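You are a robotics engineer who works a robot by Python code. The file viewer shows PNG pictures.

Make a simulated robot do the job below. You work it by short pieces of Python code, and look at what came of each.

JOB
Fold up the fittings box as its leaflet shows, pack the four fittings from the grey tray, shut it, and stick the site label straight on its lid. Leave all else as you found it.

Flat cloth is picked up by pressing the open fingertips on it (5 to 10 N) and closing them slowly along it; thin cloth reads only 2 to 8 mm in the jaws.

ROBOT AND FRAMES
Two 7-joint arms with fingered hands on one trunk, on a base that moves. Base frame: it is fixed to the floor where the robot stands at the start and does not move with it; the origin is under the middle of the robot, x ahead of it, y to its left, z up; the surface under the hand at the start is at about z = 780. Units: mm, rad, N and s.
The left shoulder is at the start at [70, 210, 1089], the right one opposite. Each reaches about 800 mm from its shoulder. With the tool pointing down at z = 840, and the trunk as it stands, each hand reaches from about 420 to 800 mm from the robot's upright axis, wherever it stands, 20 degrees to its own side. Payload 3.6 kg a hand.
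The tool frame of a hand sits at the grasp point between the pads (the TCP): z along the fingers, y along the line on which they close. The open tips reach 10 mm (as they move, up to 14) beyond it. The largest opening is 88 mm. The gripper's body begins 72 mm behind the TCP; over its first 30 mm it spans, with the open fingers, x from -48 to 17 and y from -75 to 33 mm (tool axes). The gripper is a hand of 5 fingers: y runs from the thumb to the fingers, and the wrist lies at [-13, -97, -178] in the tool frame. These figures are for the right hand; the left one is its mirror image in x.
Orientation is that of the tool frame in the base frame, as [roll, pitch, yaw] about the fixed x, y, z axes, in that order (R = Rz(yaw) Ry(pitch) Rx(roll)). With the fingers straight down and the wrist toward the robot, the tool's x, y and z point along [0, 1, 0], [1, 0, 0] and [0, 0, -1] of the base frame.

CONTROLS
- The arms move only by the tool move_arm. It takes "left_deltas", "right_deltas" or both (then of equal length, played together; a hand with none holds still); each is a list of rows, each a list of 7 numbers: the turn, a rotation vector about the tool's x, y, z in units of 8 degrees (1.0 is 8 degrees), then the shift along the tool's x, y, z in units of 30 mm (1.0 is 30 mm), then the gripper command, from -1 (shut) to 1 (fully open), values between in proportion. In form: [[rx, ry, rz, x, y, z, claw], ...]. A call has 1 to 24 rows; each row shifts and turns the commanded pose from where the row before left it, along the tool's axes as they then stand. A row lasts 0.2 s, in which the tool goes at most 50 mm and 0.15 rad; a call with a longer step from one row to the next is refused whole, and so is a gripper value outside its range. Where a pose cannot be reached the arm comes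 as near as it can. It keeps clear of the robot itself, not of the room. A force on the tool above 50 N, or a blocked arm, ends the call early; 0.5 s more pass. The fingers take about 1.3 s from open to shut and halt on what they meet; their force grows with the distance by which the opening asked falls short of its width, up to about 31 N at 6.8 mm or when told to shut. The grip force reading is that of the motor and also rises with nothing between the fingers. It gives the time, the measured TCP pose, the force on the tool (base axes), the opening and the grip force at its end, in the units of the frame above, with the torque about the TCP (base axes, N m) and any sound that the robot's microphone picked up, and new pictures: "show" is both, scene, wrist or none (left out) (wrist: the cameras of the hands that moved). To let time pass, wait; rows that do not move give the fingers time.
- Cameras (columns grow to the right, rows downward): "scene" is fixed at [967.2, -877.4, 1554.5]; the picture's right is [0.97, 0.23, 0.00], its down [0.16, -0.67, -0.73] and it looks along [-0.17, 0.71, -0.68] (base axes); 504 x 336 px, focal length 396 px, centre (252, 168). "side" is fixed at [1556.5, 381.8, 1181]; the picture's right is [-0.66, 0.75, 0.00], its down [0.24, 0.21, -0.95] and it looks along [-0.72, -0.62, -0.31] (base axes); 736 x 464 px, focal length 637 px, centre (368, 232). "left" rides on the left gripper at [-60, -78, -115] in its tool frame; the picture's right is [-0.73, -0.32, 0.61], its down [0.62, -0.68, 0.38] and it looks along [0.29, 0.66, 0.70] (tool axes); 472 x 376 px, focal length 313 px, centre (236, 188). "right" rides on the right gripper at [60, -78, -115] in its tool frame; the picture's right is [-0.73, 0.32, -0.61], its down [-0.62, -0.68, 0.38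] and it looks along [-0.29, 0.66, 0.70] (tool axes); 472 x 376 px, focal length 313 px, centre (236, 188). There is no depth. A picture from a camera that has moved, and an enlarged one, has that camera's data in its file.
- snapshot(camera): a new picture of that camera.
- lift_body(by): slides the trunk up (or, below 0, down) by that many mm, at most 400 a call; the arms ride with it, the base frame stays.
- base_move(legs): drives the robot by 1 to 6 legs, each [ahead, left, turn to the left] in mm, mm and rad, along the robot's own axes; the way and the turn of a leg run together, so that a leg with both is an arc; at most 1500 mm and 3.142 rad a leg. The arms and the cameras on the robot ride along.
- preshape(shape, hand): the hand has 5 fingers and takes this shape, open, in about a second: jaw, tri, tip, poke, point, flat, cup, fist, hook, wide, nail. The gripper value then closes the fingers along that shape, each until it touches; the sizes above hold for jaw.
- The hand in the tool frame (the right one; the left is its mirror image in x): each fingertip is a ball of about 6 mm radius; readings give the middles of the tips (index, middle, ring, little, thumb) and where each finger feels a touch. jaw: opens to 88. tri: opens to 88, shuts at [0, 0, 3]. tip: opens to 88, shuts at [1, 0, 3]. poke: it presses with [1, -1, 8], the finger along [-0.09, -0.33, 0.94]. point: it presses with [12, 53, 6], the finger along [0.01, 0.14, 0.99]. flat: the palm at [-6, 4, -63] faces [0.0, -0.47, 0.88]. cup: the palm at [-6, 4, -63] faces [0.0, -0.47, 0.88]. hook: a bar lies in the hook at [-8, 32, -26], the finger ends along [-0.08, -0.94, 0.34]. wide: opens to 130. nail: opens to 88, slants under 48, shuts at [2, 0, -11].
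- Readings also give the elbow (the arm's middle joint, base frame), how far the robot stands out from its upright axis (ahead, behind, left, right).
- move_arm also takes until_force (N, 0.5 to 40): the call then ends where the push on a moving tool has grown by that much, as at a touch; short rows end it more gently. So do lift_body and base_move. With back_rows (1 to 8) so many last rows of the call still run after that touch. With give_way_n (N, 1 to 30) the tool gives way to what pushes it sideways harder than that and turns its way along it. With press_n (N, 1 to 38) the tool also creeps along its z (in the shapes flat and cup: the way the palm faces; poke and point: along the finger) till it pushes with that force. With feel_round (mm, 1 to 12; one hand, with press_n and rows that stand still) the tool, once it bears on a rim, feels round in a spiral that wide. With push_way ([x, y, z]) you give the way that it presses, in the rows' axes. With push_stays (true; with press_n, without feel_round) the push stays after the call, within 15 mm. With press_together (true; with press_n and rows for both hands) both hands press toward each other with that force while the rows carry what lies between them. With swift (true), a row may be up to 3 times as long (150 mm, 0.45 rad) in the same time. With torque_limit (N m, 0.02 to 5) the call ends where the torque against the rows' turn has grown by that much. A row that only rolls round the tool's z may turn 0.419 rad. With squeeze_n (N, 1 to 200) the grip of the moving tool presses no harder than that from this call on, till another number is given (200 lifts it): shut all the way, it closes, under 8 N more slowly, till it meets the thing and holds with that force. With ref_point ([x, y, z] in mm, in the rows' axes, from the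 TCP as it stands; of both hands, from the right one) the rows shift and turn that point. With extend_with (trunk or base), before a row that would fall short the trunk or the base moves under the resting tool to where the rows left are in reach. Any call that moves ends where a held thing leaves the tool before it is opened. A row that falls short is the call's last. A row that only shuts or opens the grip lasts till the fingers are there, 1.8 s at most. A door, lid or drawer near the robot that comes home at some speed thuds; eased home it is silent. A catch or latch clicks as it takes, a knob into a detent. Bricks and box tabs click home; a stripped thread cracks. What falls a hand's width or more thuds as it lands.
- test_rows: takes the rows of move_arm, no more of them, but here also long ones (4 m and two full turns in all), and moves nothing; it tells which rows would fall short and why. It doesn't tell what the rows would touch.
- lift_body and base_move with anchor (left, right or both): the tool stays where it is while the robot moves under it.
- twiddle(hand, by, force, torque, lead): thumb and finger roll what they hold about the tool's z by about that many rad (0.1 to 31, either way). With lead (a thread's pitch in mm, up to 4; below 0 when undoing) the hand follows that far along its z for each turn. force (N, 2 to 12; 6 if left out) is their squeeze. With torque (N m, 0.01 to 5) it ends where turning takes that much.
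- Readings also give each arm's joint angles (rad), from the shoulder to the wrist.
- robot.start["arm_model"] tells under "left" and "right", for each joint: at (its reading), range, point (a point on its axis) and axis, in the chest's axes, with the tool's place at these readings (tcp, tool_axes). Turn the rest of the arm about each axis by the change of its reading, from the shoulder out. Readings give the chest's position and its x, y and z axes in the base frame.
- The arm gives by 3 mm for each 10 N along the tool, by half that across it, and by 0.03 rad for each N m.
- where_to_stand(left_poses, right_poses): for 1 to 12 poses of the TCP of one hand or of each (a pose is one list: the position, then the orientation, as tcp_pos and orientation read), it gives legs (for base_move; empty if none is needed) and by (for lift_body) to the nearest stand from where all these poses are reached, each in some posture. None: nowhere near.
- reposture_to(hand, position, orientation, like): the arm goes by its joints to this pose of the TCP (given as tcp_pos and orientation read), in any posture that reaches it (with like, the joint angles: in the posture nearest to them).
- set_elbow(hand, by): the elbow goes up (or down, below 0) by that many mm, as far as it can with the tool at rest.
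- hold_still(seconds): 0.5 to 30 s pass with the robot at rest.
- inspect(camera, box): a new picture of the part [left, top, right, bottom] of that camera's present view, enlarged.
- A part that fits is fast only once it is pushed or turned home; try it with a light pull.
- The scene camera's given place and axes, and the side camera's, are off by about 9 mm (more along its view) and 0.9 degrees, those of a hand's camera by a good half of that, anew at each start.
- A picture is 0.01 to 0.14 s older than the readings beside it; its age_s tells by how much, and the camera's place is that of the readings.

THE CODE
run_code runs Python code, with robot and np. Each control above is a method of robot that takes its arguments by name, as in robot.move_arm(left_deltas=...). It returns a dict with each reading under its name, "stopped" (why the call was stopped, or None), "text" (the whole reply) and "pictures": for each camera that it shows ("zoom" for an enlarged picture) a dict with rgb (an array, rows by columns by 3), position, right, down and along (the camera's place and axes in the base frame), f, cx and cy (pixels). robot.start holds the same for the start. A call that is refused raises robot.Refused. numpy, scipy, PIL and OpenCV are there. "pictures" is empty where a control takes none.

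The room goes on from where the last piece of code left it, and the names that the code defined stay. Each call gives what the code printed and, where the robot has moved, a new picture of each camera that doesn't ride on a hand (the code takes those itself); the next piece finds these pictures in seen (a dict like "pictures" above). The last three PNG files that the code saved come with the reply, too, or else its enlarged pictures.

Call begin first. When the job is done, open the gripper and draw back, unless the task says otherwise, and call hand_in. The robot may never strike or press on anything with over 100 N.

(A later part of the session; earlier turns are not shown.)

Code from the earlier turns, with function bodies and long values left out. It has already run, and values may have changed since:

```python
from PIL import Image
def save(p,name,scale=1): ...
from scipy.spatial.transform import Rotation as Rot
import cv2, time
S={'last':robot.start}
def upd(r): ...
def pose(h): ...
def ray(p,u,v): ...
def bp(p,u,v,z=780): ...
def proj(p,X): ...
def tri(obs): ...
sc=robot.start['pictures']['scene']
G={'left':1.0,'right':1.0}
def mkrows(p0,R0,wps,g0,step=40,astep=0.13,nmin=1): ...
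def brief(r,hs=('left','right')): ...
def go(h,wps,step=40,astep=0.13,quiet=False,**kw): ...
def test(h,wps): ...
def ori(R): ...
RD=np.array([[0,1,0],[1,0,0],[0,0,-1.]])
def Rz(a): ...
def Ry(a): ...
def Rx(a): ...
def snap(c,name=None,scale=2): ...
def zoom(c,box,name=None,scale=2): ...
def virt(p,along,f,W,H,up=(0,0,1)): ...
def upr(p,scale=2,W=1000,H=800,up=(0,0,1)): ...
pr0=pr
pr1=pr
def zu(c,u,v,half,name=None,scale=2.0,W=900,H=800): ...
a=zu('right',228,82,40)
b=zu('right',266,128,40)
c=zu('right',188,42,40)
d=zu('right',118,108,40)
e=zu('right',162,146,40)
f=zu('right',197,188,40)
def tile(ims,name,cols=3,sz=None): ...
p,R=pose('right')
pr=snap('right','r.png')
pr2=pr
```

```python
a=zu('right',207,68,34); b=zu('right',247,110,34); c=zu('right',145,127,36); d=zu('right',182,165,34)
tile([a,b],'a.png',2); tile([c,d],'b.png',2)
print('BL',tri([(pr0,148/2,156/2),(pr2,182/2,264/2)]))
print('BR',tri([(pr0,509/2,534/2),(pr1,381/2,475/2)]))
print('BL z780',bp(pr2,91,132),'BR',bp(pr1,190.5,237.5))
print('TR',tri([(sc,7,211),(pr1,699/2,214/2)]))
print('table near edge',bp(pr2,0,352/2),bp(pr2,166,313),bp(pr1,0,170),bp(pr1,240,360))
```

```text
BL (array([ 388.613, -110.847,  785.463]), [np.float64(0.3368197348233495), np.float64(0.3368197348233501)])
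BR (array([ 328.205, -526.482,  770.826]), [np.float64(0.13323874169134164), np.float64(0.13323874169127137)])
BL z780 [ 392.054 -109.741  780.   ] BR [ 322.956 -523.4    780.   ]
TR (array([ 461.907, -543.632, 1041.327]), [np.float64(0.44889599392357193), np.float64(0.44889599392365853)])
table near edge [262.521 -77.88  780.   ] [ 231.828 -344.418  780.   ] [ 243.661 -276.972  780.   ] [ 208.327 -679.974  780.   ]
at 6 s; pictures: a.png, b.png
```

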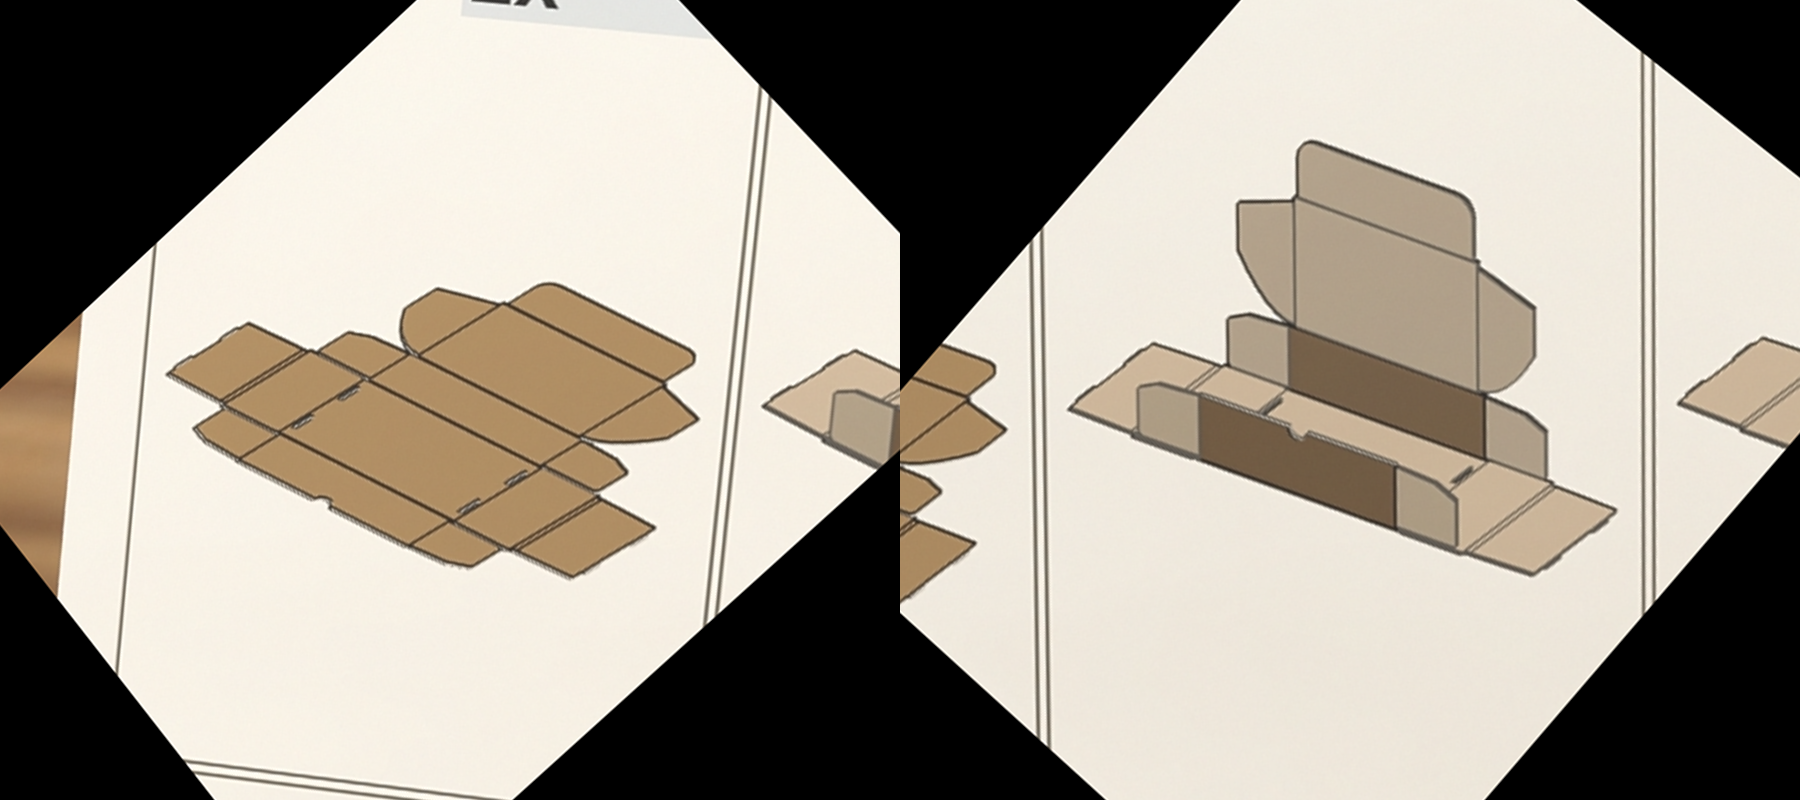

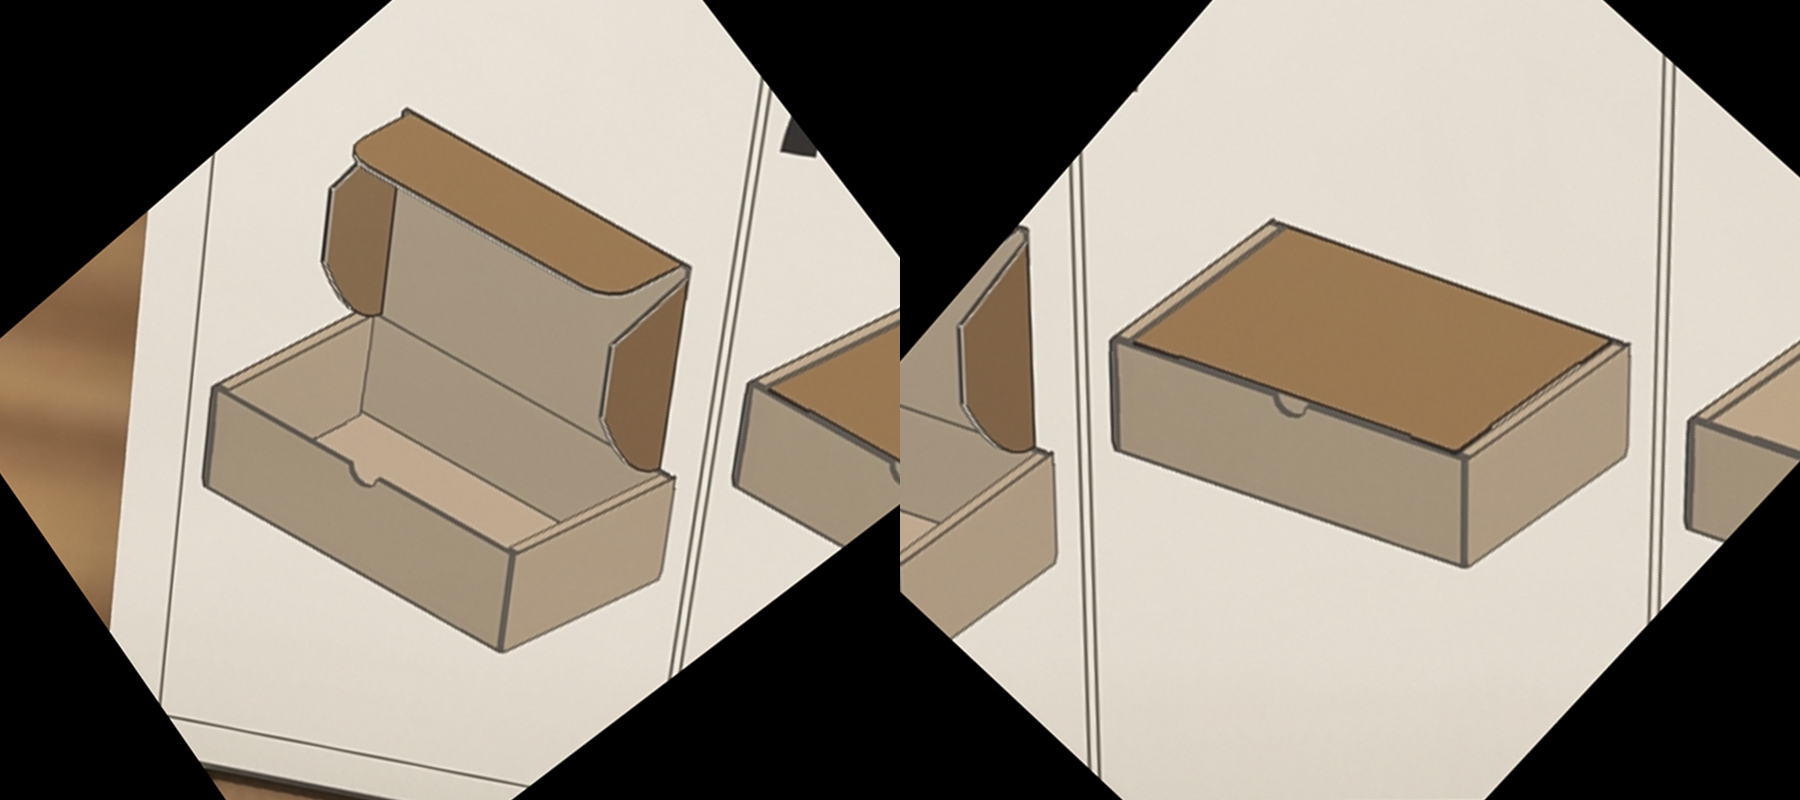

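```python
r=upd(robot.lift_body(by=250)); brief(r)
r=upd(robot.base_move(legs=[[150,-350,0]])); brief(r); print(r['robot x, y, heading'],r['stands out'])
pr=snap('right','r.png'); pl=snap('left','l.png')
sv=[pr,pl]
```

```text
t=10.1 stop=None
  left p=[ 215.3  169.3 1227.4] o=[-3.137  0.     1.567] F=[ 0.2  0.4 -0.1] w=87.8 gf=0.0
  right p=[ 177.1 -241.8 1340.5] o=[-3.14   0.     1.566] F=[ 0.1 -0.3 -0.2] w=87.6 gf=0.1
t=12.7 stop=None
  left p=[ 355.5 -173.9 1228.5] o=[-3.14   0.003  1.569] F=[0.  0.1 0.5] w=87.8 gf=0.0
  right p=[ 317.7 -584.1 1341.4] o=[3.141 0.    1.566] F=[-0.6  0.3 -0.3] w=87.6 gf=0.1
[-186.4, -345.5, 0.002] [605.0, 267.0, 497.0, 526.0]
at 13 s; pictures: scene, side, r.png, l.png
```

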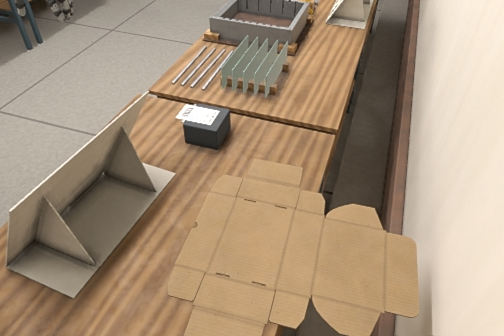

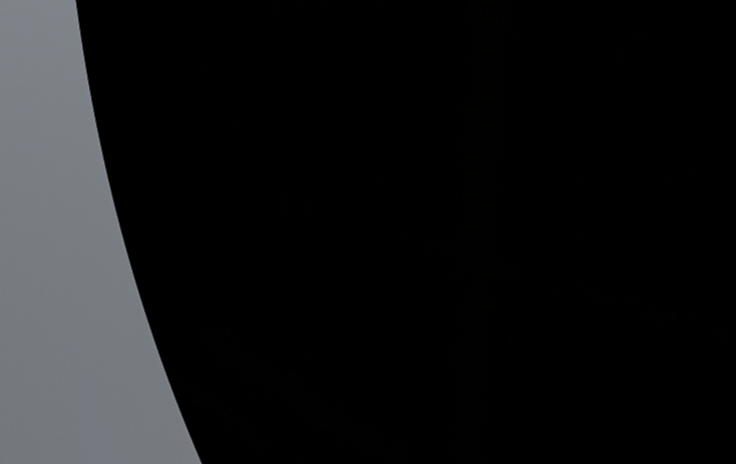

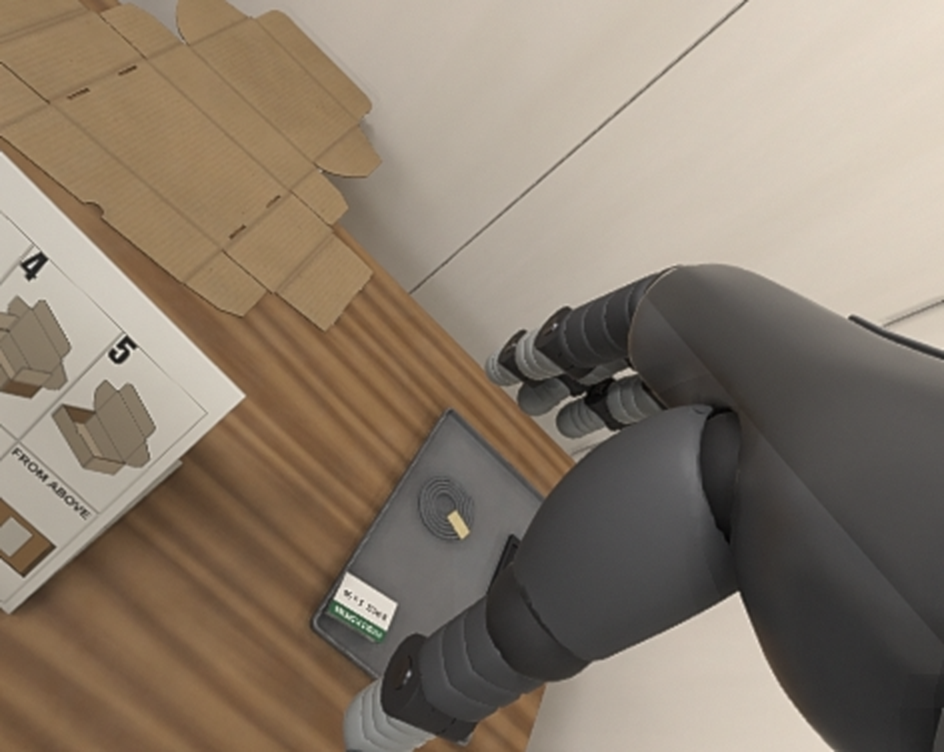

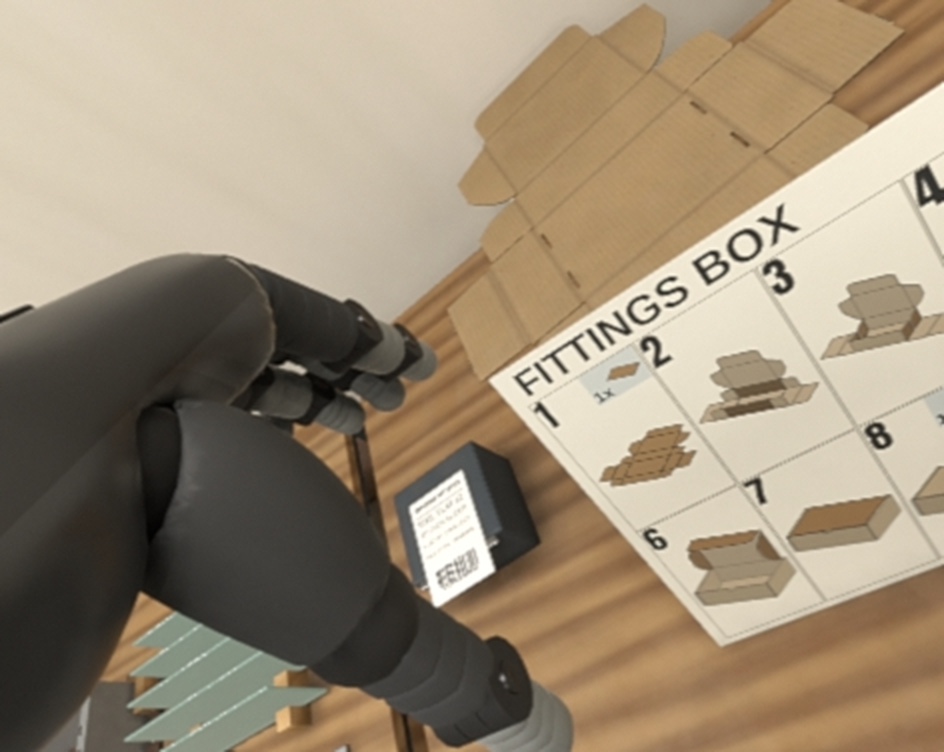

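```python
def ortho(p,x0,x1,y0,y1,z=780,s=1.0,grid=100,name=None):
    # up = +x, left = +y
    W=int((y1-y0)*s);H=int((x1-x0)*s)
    uu,vv=np.meshgrid(np.arange(W),np.arange(H))
    X=np.stack([x1-vv/s,y1-uu/s,np.full(uu.shape,float(z))],-1)-np.array(p['position'])
    a=X@np.array(p['along']); a=np.where(a<1,1e-6,a)
    mx=(p['cx']+p['f']*(X@np.array(p['right']))/a-0.5).astype(np.float32);my=(p['cy']+p['f']*(X@np.array(p['down']))/a-0.5).astype(np.float32)
    img=cv2.remap(p['rgb'],np.clip(mx,-10,5000),np.clip(my,-10,5000),cv2.INTER_CUBIC)
    img=np.ascontiguousarray(img)
    if grid:
        ov=img.copy()
        for x in np.arange(np.ceil(x0/grid)*grid,x1+1,grid):
            v=int(round((x1-x)*s));cv2.line(ov,(0,v),(W,v),(0,255,255),1);cv2.putText(img,'%d'%x,(2,v-2),0,0.45,(255,255,0),1);cv2.putText(ov,'%d'%x,(2,v-2),0,0.45,(255,255,0),1)
        for y in np.arange(np.ceil(y0/grid)*grid,y1+1,grid):
            u=int(round((y1-y)*s));cv2.line(ov,(u,0),(u,H),(0,255,255),1);cv2.putText(img,'%d'%y,(u+2,12),0,0.45,(255,255,0),1);cv2.putText(ov,'%d'%y,(u+2,12),0,0.45,(255,255,0),1)
        img=cv2.addWeighted(img,0.7,ov,0.3,0)
    if name: Image.fromarray(img).save(name)
    return img
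p,R=pose('right')
r=go('right',[(p+[20,-120,0],Rz(-40)@R)])
pr=snap('right','r.png'); sv.append(pr)
ortho(pr,100,1300,-1400,-200,s=0.8,name='o.png')
ortho(sv[0],100,1300,-1100,100,s=0.8,name='o2.png');
```

```text
t=14.4 stop=None
  right p=[ 341.1 -706.7 1341.8] o=[-3.138  0.003  0.871] F=[-0.3 -0.5 -0.4] w=87.6 gf=0.1
  {"right joints allow a turn about the tool's z of": [0.175, -1.92]}
at 14 s; pictures: scene, side, r.png, o.png, o2.png
```

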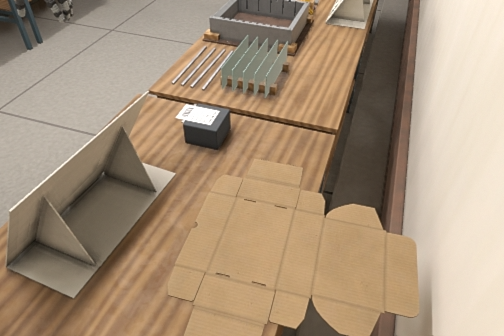

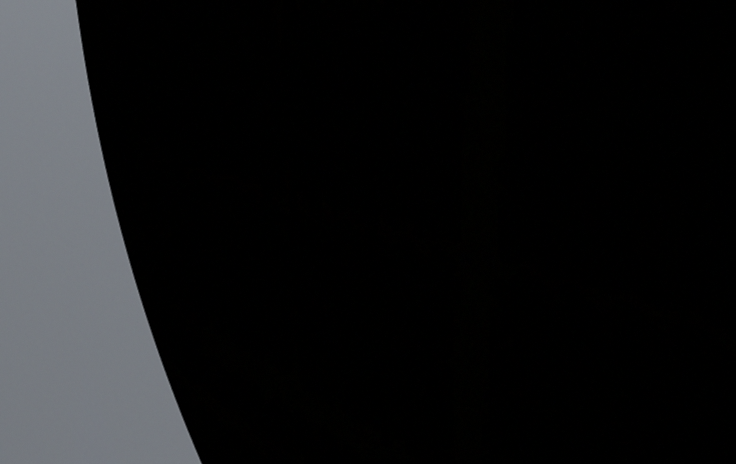

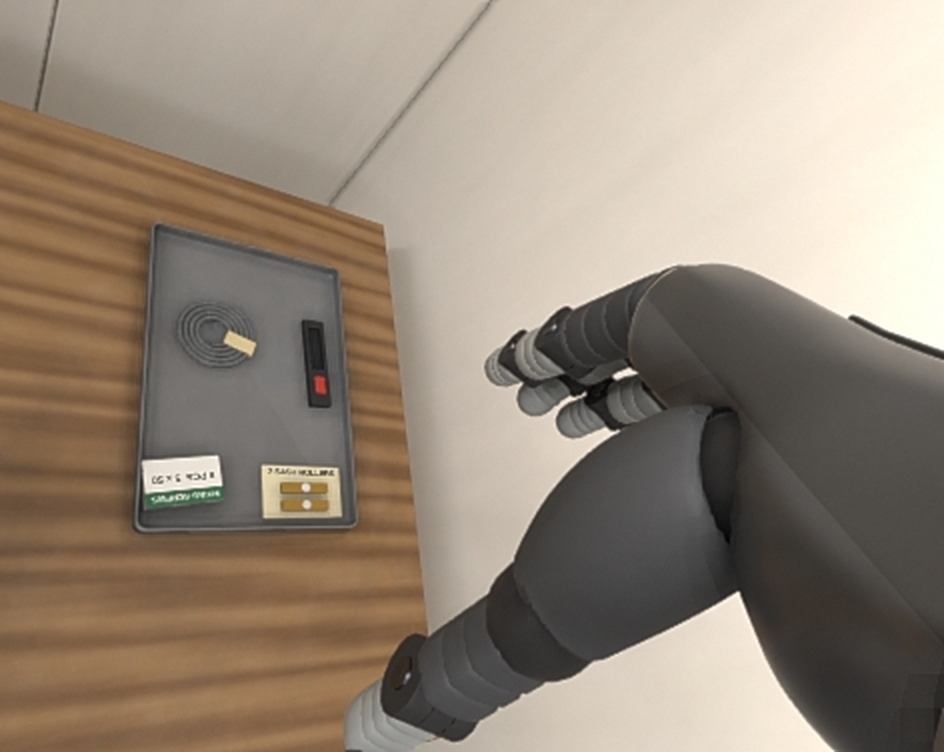

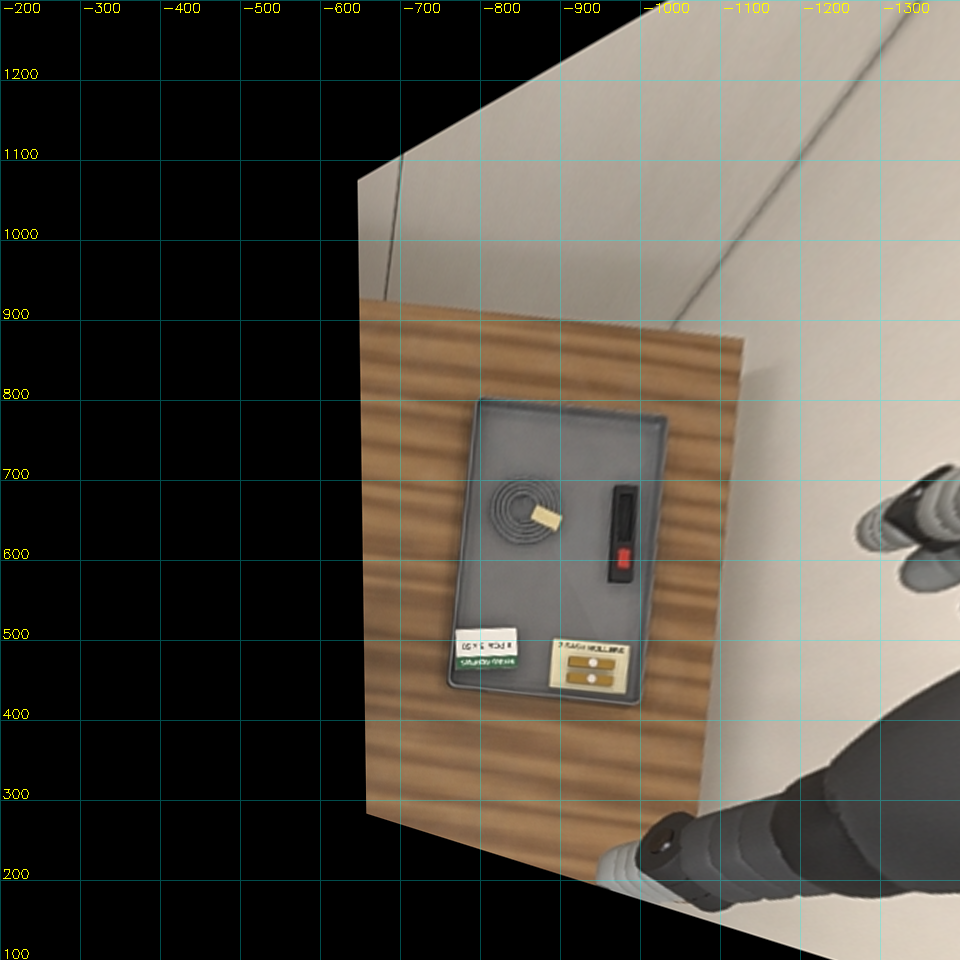

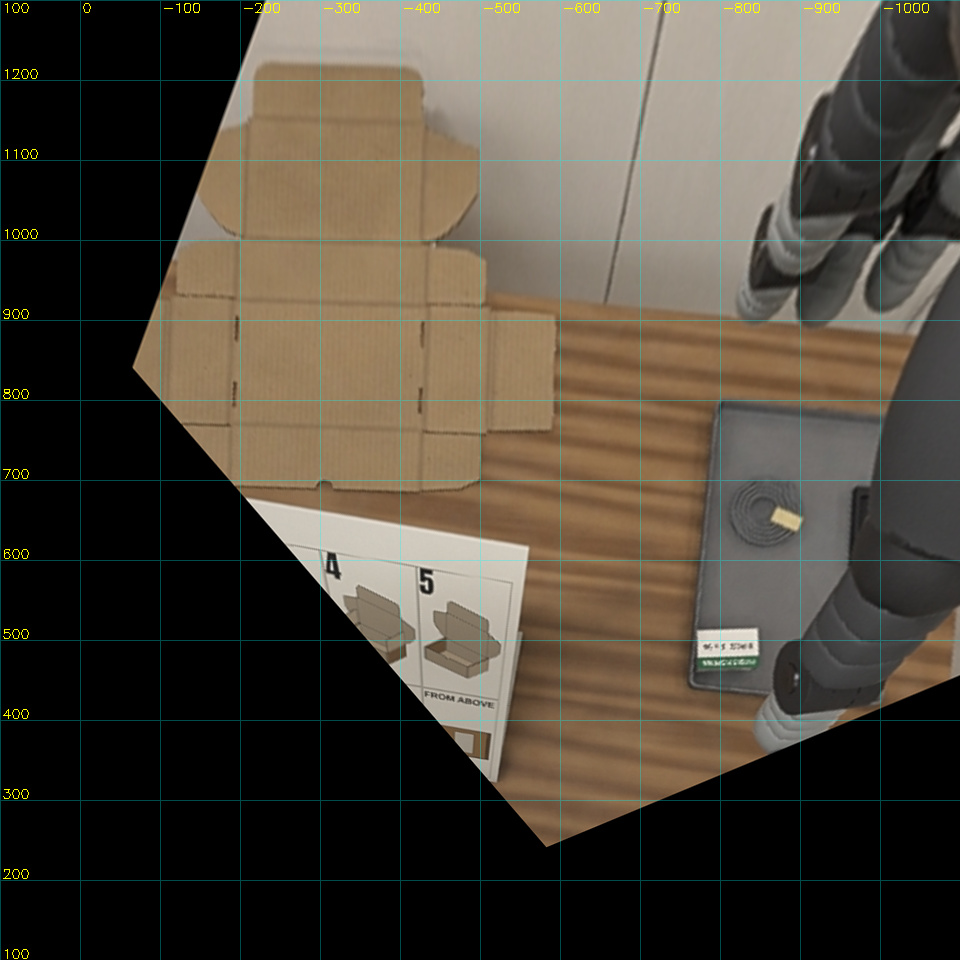

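```python
zt=zoom('right',[50,100,230,280],'zt.png',2)
AM=robot.start['arm_model']
def fk(h,q):
    m=AM[h];R=np.eye(3);t=np.zeros(3);pts=[];ax=[]
    for i in range(7):
        a=np.array(m['axis'][i]);a=a/np.linalg.norm(a);p=np.array(m['point'][i])
        pts.append(R@p+t);ax.append(R@a)
        Ri=Rot.from_rotvec(a*(q[i]-m['at'][i])).as_matrix()
        t=R@(p-Ri@p)+t;R=R@Ri
    return R@np.array(m['tcp'])+t,R@np.array(m['tool_axes']).T,np.array(pts),np.array(ax)
r=S['last']
for h in ('left','right'):
    p,R,pts,ax=fk(h,r[h+'_joint angles']);C=np.array(r['chest axes']).T;c=np.array(r['chest position'])
    print(h,C@p+c,r[h+'_tcp_pos'],ori(C@R),r[h+'_orientation']); print((pts@C.T+c), r[h+'_elbow'])
    print(np.linalg.norm(np.diff(pts,axis=0),axis=1))
# wall corner: line seen in two views
print('corner line rays')
for (u,v) in [(330,204),(492,0)]: print(ray(pr,u/2,v/2))
for (u,v) in [(850,332),(944,297),(575,452)]: print(ray(sv[0],u/2,v/2))
def plane_of(p,a,b):
    o,d1=ray(p,*a);_,d2=ray(p,*b);n=np.cross(d1,d2);return o,n/np.linalg.norm(n)
o1,n1=plane_of(pr,(165,102),(246,0));o2,n2=plane_of(sv[0],(287,226),(472,148.5))
for z in (600,1000): print(np.linalg.solve([n1,n2,[0,0,1]],[n1@o1,n2@o2,z]))
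o1,n1=plane_of(pr,(18,55),(27,0));o2,n2=plane_of(sv[0],(207,145),(373,0))
for z in (600,1000): print('seam',np.linalg.solve([n1,n2,[0,0,1]],[n1@o1,n2@o2,z]))
print(r['stands out'])
```

```text
left [ 353.753 -175.814 1228.294] [356.0, -179.0, 1228.1] [-3.1401382146096486, -0.000866431462492212, 1.568759692954935] [-3.141, -0.003, 1.568]
[[-114.928 -203.422 1336.354]
 [-114.704 -135.522 1336.375]
 [ -55.892  -64.911 1342.145]
 [ 102.918   81.282 1360.764]
 [ 169.696   12.165 1377.857]
 [ 257.144 -163.213 1406.282]
 [ 290.231 -163.235 1362.321]] [105.5, 79.5, 1361.4]
[ 67.9    92.076 216.654  97.614 198.02   55.021]
right [ 337.807 -706.074 1343.31 ] [341.1, -706.7, 1341.8] [3.1404988104584746, 0.003245222146384563, 0.8702759409400203] [-3.138, 0.003, 0.871]
[[-115.867 -488.122 1336.469]
 [-116.083 -556.122 1336.45 ]
 [ -89.424 -630.241 1384.021]
 [  -0.908 -791.413 1498.669]
 [  90.266 -761.228 1516.347]
 [ 255.873 -652.679 1520.979]
 [ 281.042 -674.211 1477.119]] [-2.7, -789.6, 1499.3]
[ 68.     92.018 216.692  97.653 198.064  54.961]
corner line rays
(array([ 320.8, -610.6, 1456.6]), array([ 0.581, -0.436, -0.687]))
(array([ 320.8, -610.6, 1456.6]), array([ 0.738, -0.555, -0.384]))
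(array([ 240.2, -524.1, 1456. ]), array([ 0.768, -0.587, -0.259]))
(array([ 240.2, -524.1, 1456. ]), array([ 0.782, -0.604, -0.151]))
(array([ 240.2, -524.1, 1456. ]), array([ 0.613, -0.477, -0.63 ]))
[ 1274.188 -1326.481   600.   ]
[ 1444.793 -1455.733  1000.   ]
seam [1209.111 -711.909  600.   ]
seam [1151.202 -701.365 1000.   ]
[606.0, 267.0, 493.0, 524.0]
at 14 s; pictures: zt.png
```

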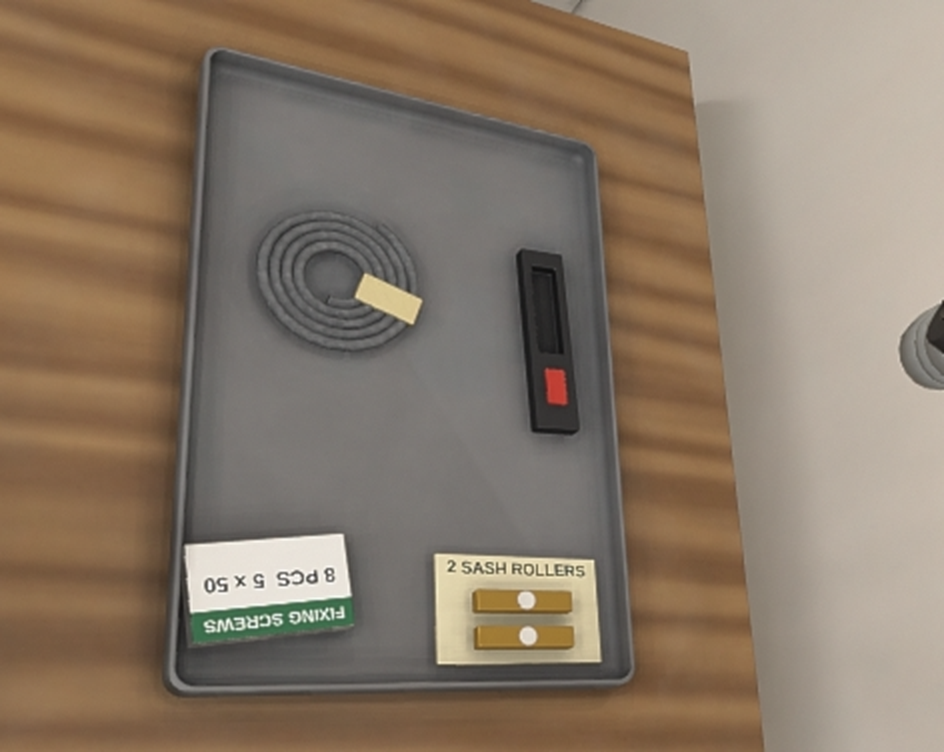

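```python
TR=tri([(sv[0],245/2,397/2),(pr1,699/2,214/2),(sc,8,211)]);print('TR',TR)
TL=tri([(sv[1],488/2,378/2),(sc,146,94)]);print('TL',TL)
print('BL',bp(sv[1],722/2,646/2),'BR',bp(sv[0],8/2,614/2),'rearR',bp(sv[0],182/2,465/2))
print('table corner',bp(robot.start['pictures']['scene'],110,107))
p,R=pose('right')
r=go('right',[(np.array([300,-560,1300]),RD)])
pr=snap('right'); 
u,v=proj(pr,TR[0]); zoom('right',[u-40,v-32,u+40,v+32],'a.png')
zoom('scene',[0,180,110,300],'b.png')
ortho(sv[1],200,1300,-600,400,s=0.9,name='o2.png');
```

```text
TR (array([ 467.057, -545.495, 1042.332]), [np.float64(2.5258204740620473), np.float64(3.000546419288714), np.float64(2.050102231114148)])
TL (array([ 538.793, -132.343, 1041.043]), [np.float64(12.859347770620515), np.float64(12.859347770620356)])
BL [396.82  -99.344 780.   ] BR [ 322.521 -519.491  780.   ] rearR [ 508.309 -553.312  780.   ]
table corner [237.121 113.013 780.   ]
t=16.2 stop=None
  right p=[ 298.8 -561.  1299.3] o=[3.139 0.003 1.57 ] F=[-0.3 -0.4 -0.5] w=87.8 gf=0.0
  {"right joints allow a turn about the tool's z of": [1.222, -1.745]}
at 16 s; pictures: scene, side, a.png, b.png, o2.png
```

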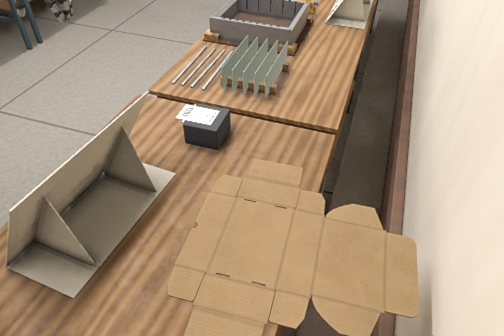

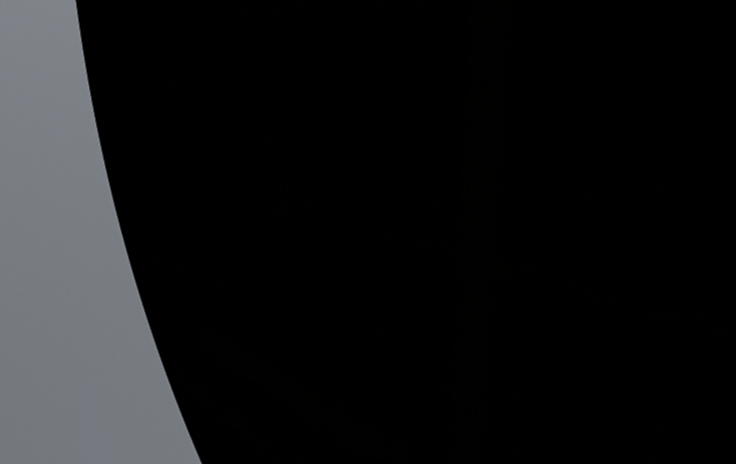

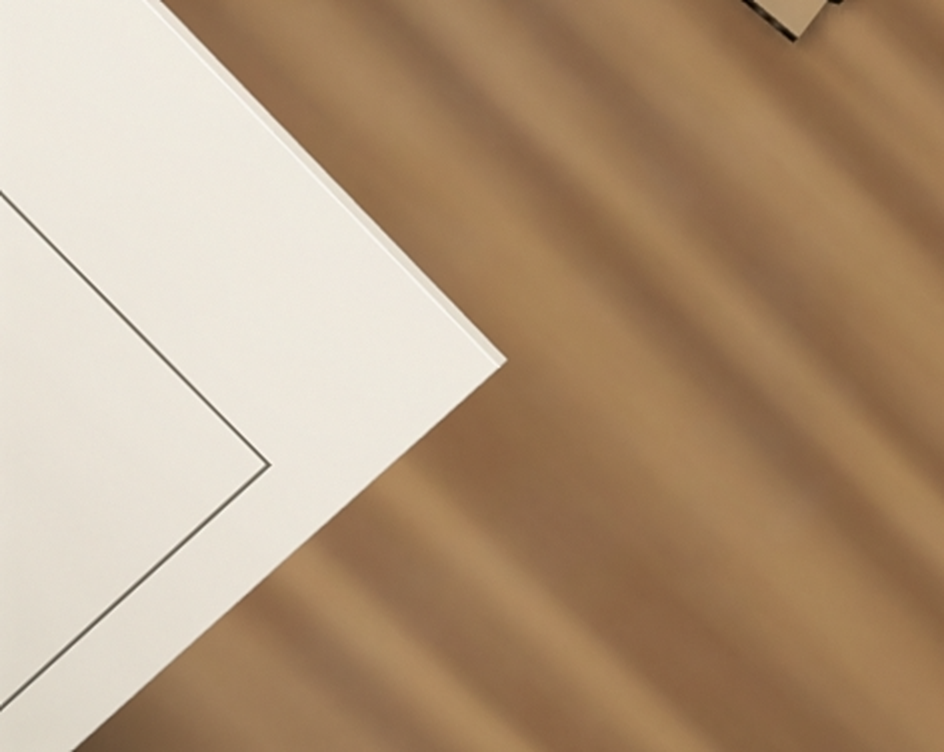

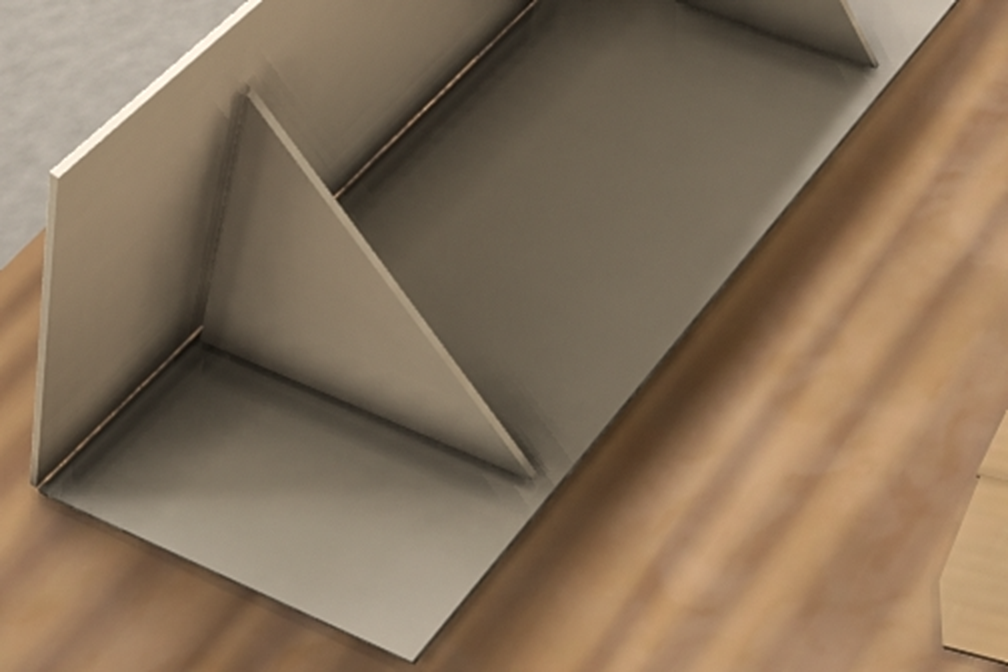

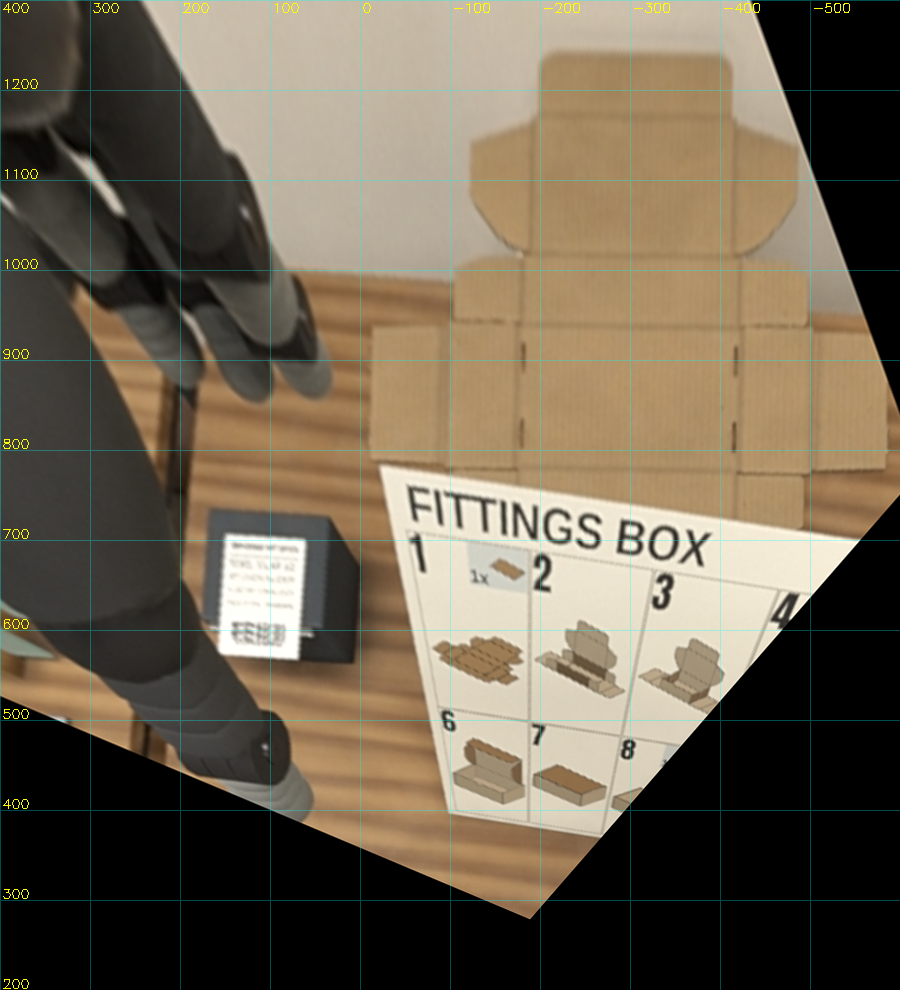

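```python
r=upd(robot.base_move(legs=[[100,100,0]])); brief(r); print(r['robot x, y, heading'])
p,R=pose('left'); go('left',[(p+[-30,60,30],R)])
Rs=Rz(-9.8)@RD
mid=np.array([502,-338,1042.])
r=go('right',[(mid+[-10,0,130],Rs),(mid+[-8,0,50],Rs)])
pr=snap('right','r.png')
print(proj(pr,mid),proj(pr,TL[0]))
```

```text
t=18.4 stop=None
  left p=[ 458.1  -77.4 1230.7] o=[-3.141 -0.003  1.568] F=[ 0.  -0.3  0.6] w=87.8 gf=0.0
  right p=[ 399.  -460.5 1299.7] o=[3.139 0.001 1.568] F=[ 0.7 -0.3  0.1] w=87.8 gf=0.1
[-82.9, -244.2, -0.007]
t=20.1 stop=None
  left p=[ 428.1  -14.7 1258.3] o=[-3.141 -0.001  1.568] F=[-0.1 -1.3 -0.7] w=87.8 gf=0.1
  {"left joints allow a turn about the tool's z of": [1.745, -1.222]}
t=22.9 stop=None
  right p=[ 496.  -339.2 1092.8] o=[-3.14   0.     1.399] F=[-0.3  0.5 -0.4] w=87.8 gf=0.1
  {"right joints allow a turn about the tool's z of": [1.222, -0.698]}
[182.302 256.673] [-221.325  -34.544]
at 23 s; pictures: scene, side, r.png
```

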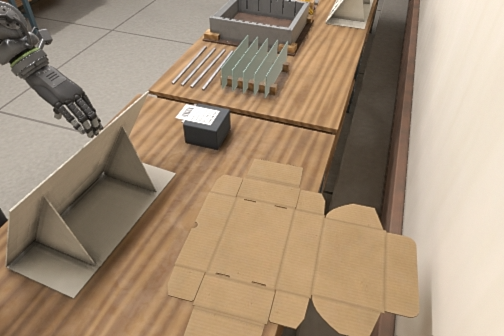

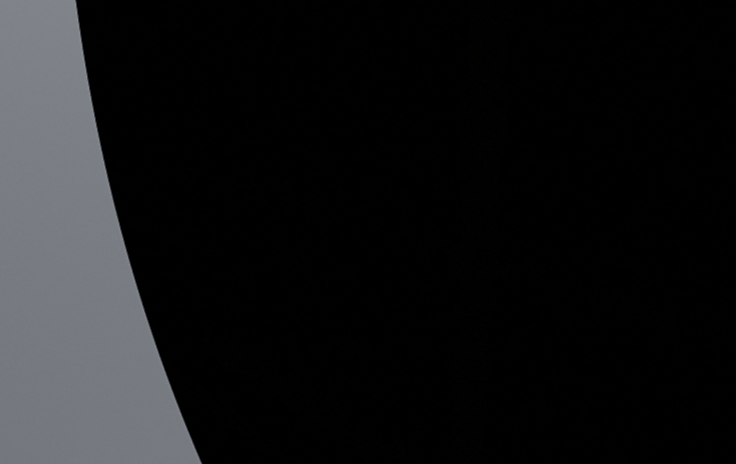

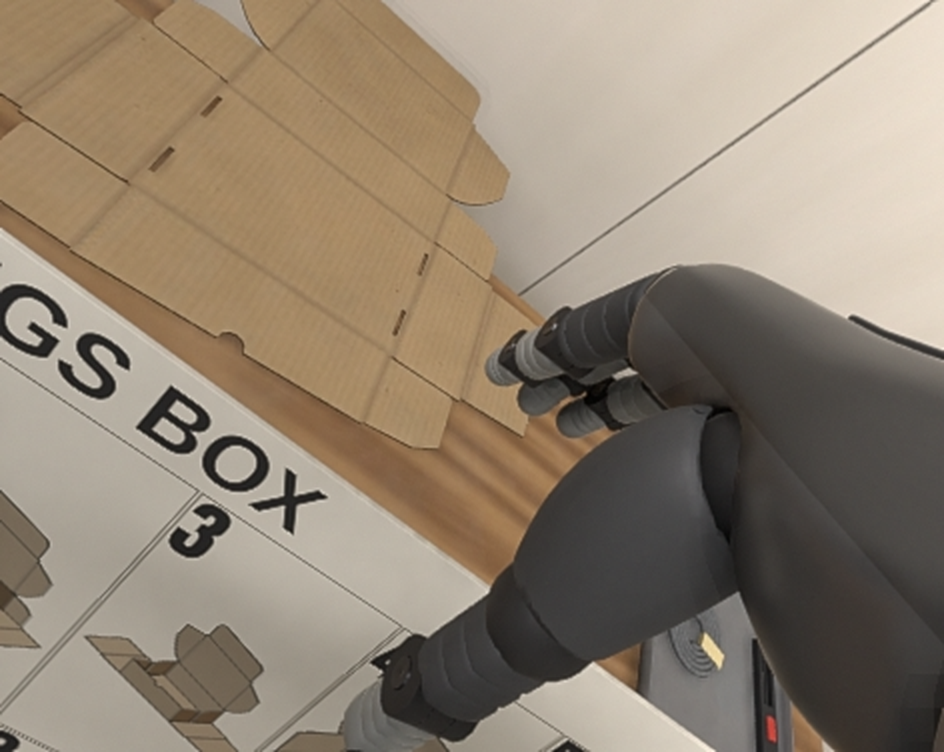

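```python
r=go('right',[(mid+[-10,0,-18],Rs)],until_force=4)
r=go('right',[(pose('right')[0],Rs,-1,3)],squeeze_n=12)
print(r['text'])
p,R=pose('right')
r=go('right',[(p+[0,0,8],R)],step=2,until_force=8)
r=upd(robot.hold_still(seconds=0.5)); brief(r,('right',))
pr=snap('right','r.png')
```

```text
t=26.1 stop=None
  right p=[ 491.9 -337.  1024.3] o=[3.139 0.    1.397] F=[ 0.7 -1.1  0.1] w=87.8 gf=0.0
  {"right joints allow a turn about the tool's z of": [1.396, -0.873]}
t=27.3 stop=None
  right p=[ 492.  -337.8 1023.5] o=[3.139 0.    1.397] F=[-0.6  0.3  0.1] w=57.7 gf=0.1
  {"right joints allow a turn about the tool's z of": [1.396, -0.873]}
t: 27.3
left_tcp_pos: [428.3, -12.9, 1258.6]
left_orientation: [-3.141, -0.001, 1.568]
left_force: [0.2, 0.7, -0.4]
left_moment: [0.01, -0.02, 0.0]
left_grip_width: 87.8
left_gripper_force: 0.0
left_shape: jaw
left_fingertips: [[-5.7, 48.5, 1.6], [9.1, 50.4, 3.3], [22.6, 49.6, 0.3], [37.0, 47.7, -17.1], [0.0, -50.1, 1.0]]
left_joint angles: [1.899, 1.098, -1.618, 2.068, 1.281, -1.354, 1.005]
left_elbow: [145.9, 223.8, 1388.6]
right_tcp_pos: [492.0, -337.8, 1023.5]
right_orientation: [3.139, 0.0, 1.397]
right_force: [-0.6, 0.3, 0.1]
right_moment: [0.0, -0.01, 0.03]
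right_grip_width: 57.7
right_gripper_force: 0.1
right_shape: jaw
right_fingertips: [[4.8, 35.4, 3.6], [-8.8, 34.8, 3.1], [-22.7, 36.0, -0.1], [-36.4, 35.0, -10.7], [-0.5, -34.4, 1.7]]
right_joint angles: [1.71, 0.393, -2.201, 1.677, 0.874, -1.009, 1.827]
right_elbow: [275.9, -554.9, 1360.3]
right joints allow a turn about the tool's z of: [1.396, -0.873]
trunk travel left (down, up): [-872.0, 68.0]
robot x, y, heading: [-82.9, -244.2, -0.007]
stands out: [634.0, 267.0, 537.0, 379.0]
chest position: [-79.5, -245.2, 1336.9]
chest axes: [[1.0, -0.0041, -0.003], [0.0041, 1.0, -0.0007], [0.003, 0.0007, 1.0]]
t=29.1 stop=None
  right p=[ 490.5 -337.5 1030.4] o=[ 3.14  -0.001  1.407] F=[ 0.6 -0.3  0.1] w=11.4 gf=0.0
  {'right_touch': [None, [-9.1, 4.7, 2.5], None, None, None], "right joints allow a turn about the tool's z of": [1.396, -0.873]}
t=29.9 stop=None
  right p=[ 490.4 -337.5 1030. ] o=[ 3.14  -0.002  1.407] F=[1.  0.4 0.2] w=6.8 gf=11.8
  {'left_mean force': [0.24, -0.2, 0.02], 'right_mean force': [0.33, 0.08, -0.68], 'right_touch': [None, [-8.9, 6.0, 0.5], [-23.1, 6.8, -2.3], None, [0.2, -0.5, 4.8]]}
at 30 s; pictures: scene, side, r.png
```

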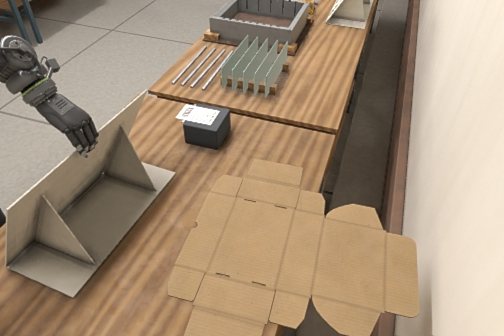

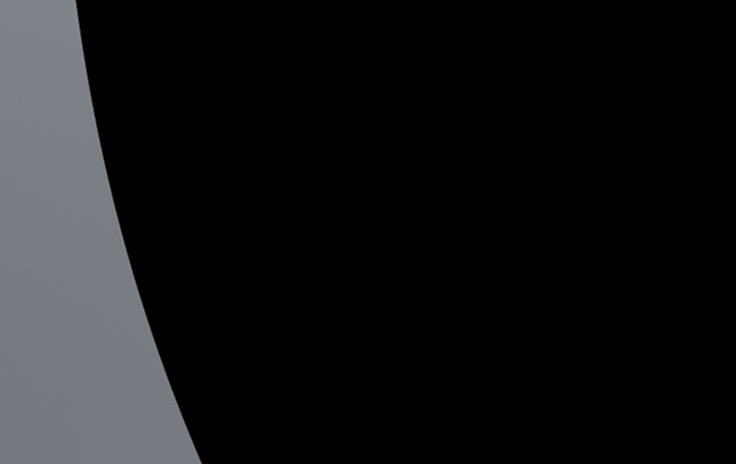

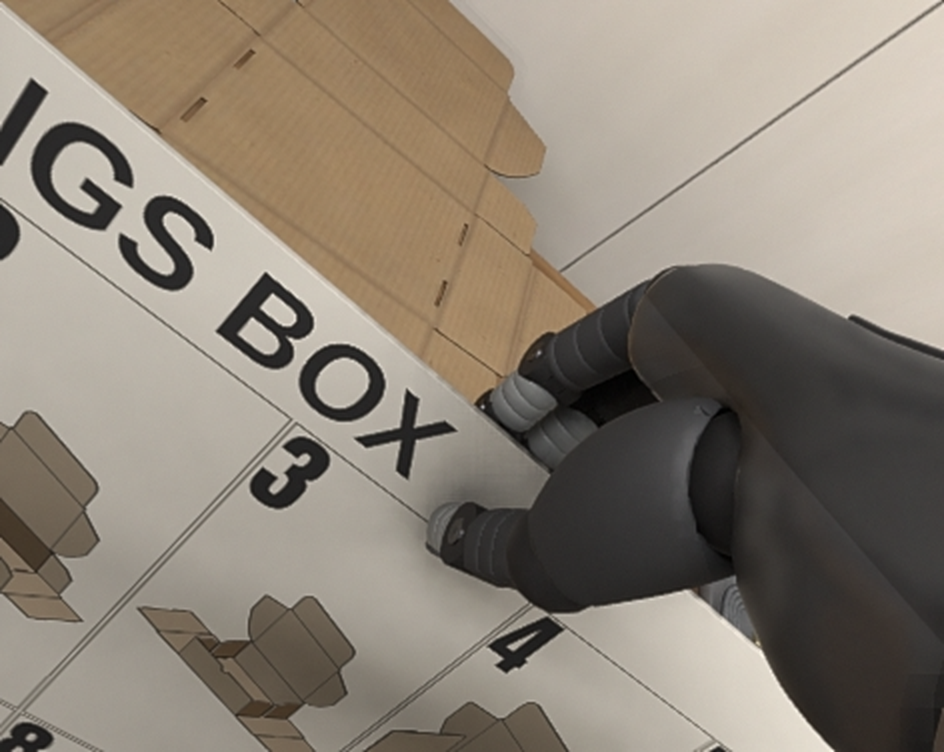

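```python
def grip(h,g,n=1,**kw):
    r=upd(robot.move_arm(**{h+'_deltas':[[0,0,0,0,0,0,g]]*n},**kw)); G[h]=g; return r
z0=zoom('scene',[0,80,200,310])
p,R=pose('right')
r=go('right',[(p+[0,0,8],R)],step=2,until_force=8)
r=upd(robot.hold_still(seconds=0.5)); brief(r,('right',))
z1=zoom('scene',[0,80,200,310])
tile([z0,z1,np.clip(np.abs(z0['rgb'].astype(int)-z1['rgb'])*3,0,255).astype(np.uint8)],'a.png',3)
```

```text
t=31.5 stop=None
  right p=[ 490.8 -337.3 1039.4] o=[ 3.14  -0.002  1.407] F=[-0.3 -0.1 -1.9] w=7.6 gf=12.2
  {'right_touch': [[5.6, 7.0, -0.7], [-8.9, 4.6, 1.7], [-22.7, 6.5, -2.1], None, [-1.2, 2.2, 2.8]], "right joints allow a turn about the tool's z of": [1.396, -0.873]}
t=32.0 stop=None
  right p=[ 490.7 -337.2 1039.5] o=[ 3.14  -0.002  1.407] F=[ 0.6 -0.4 -1. ] w=7.1 gf=11.8
  {'left_mean force': [-0.25, -0.11, -0.3], 'right_mean force': [0.27, -0.8, -1.58], 'right_touch': [[4.7, 6.5, 0.0], [-9.5, 4.6, 1.9], [-22.3, 6.4, -1.7], None, [0.4, 1.9, 2.8]]}
at 32 s; pictures: scene, side, a.png
```

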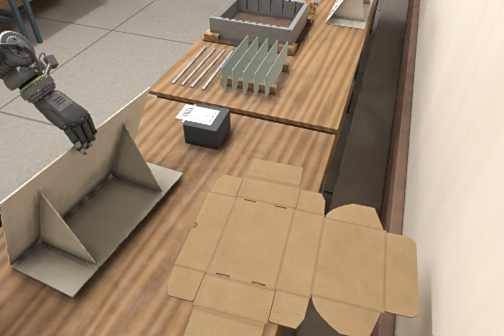

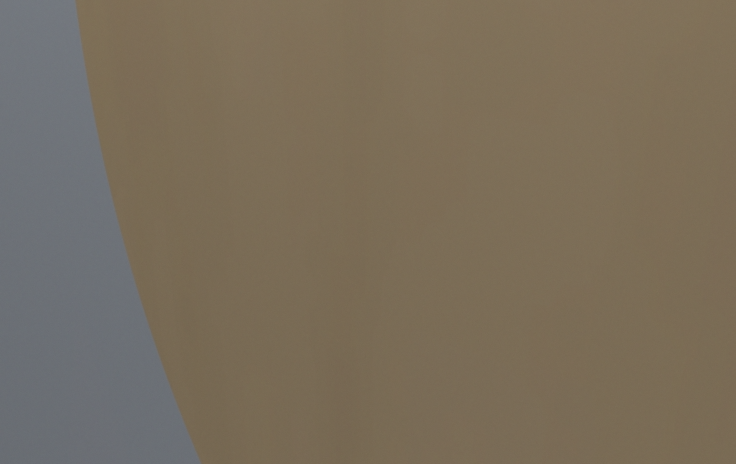

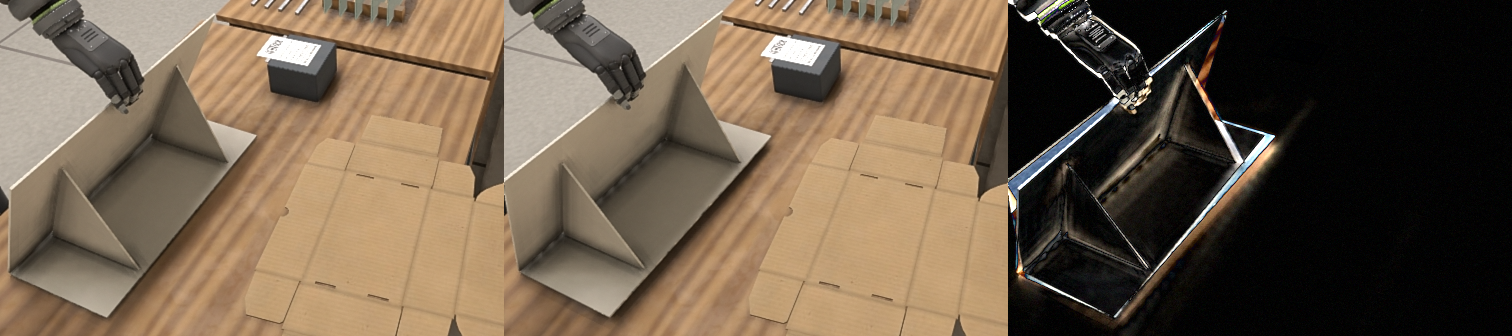

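```python
p,R=pose('left')
r=go('left',[(p+[-20,170,30],Rz(35)@RD)])
pl=snap('left','l.png'); 
ortho(pl,200,1200,0,1100,s=0.9,name='o.png');
ortho(sc,200,1200,0,1100,s=0.9,name='o2.png');
```

```text
t=34.2 stop=None
  left p=[ 406.3  153.3 1290.1] o=[3.14  0.003 2.183] F=[0.4 0.7 0.2] w=87.8 gf=0.1
  {'right_touch': [[4.9, 5.6, -0.7], [-8.9, 4.5, 1.3], [-21.4, 6.1, -1.4], None, [-0.9, 0.7, 2.8]], "left joints allow a turn about the tool's z of": [1.745, 0.0]}
at 34 s; pictures: scene, side, l.png, o.png, o2.png
```

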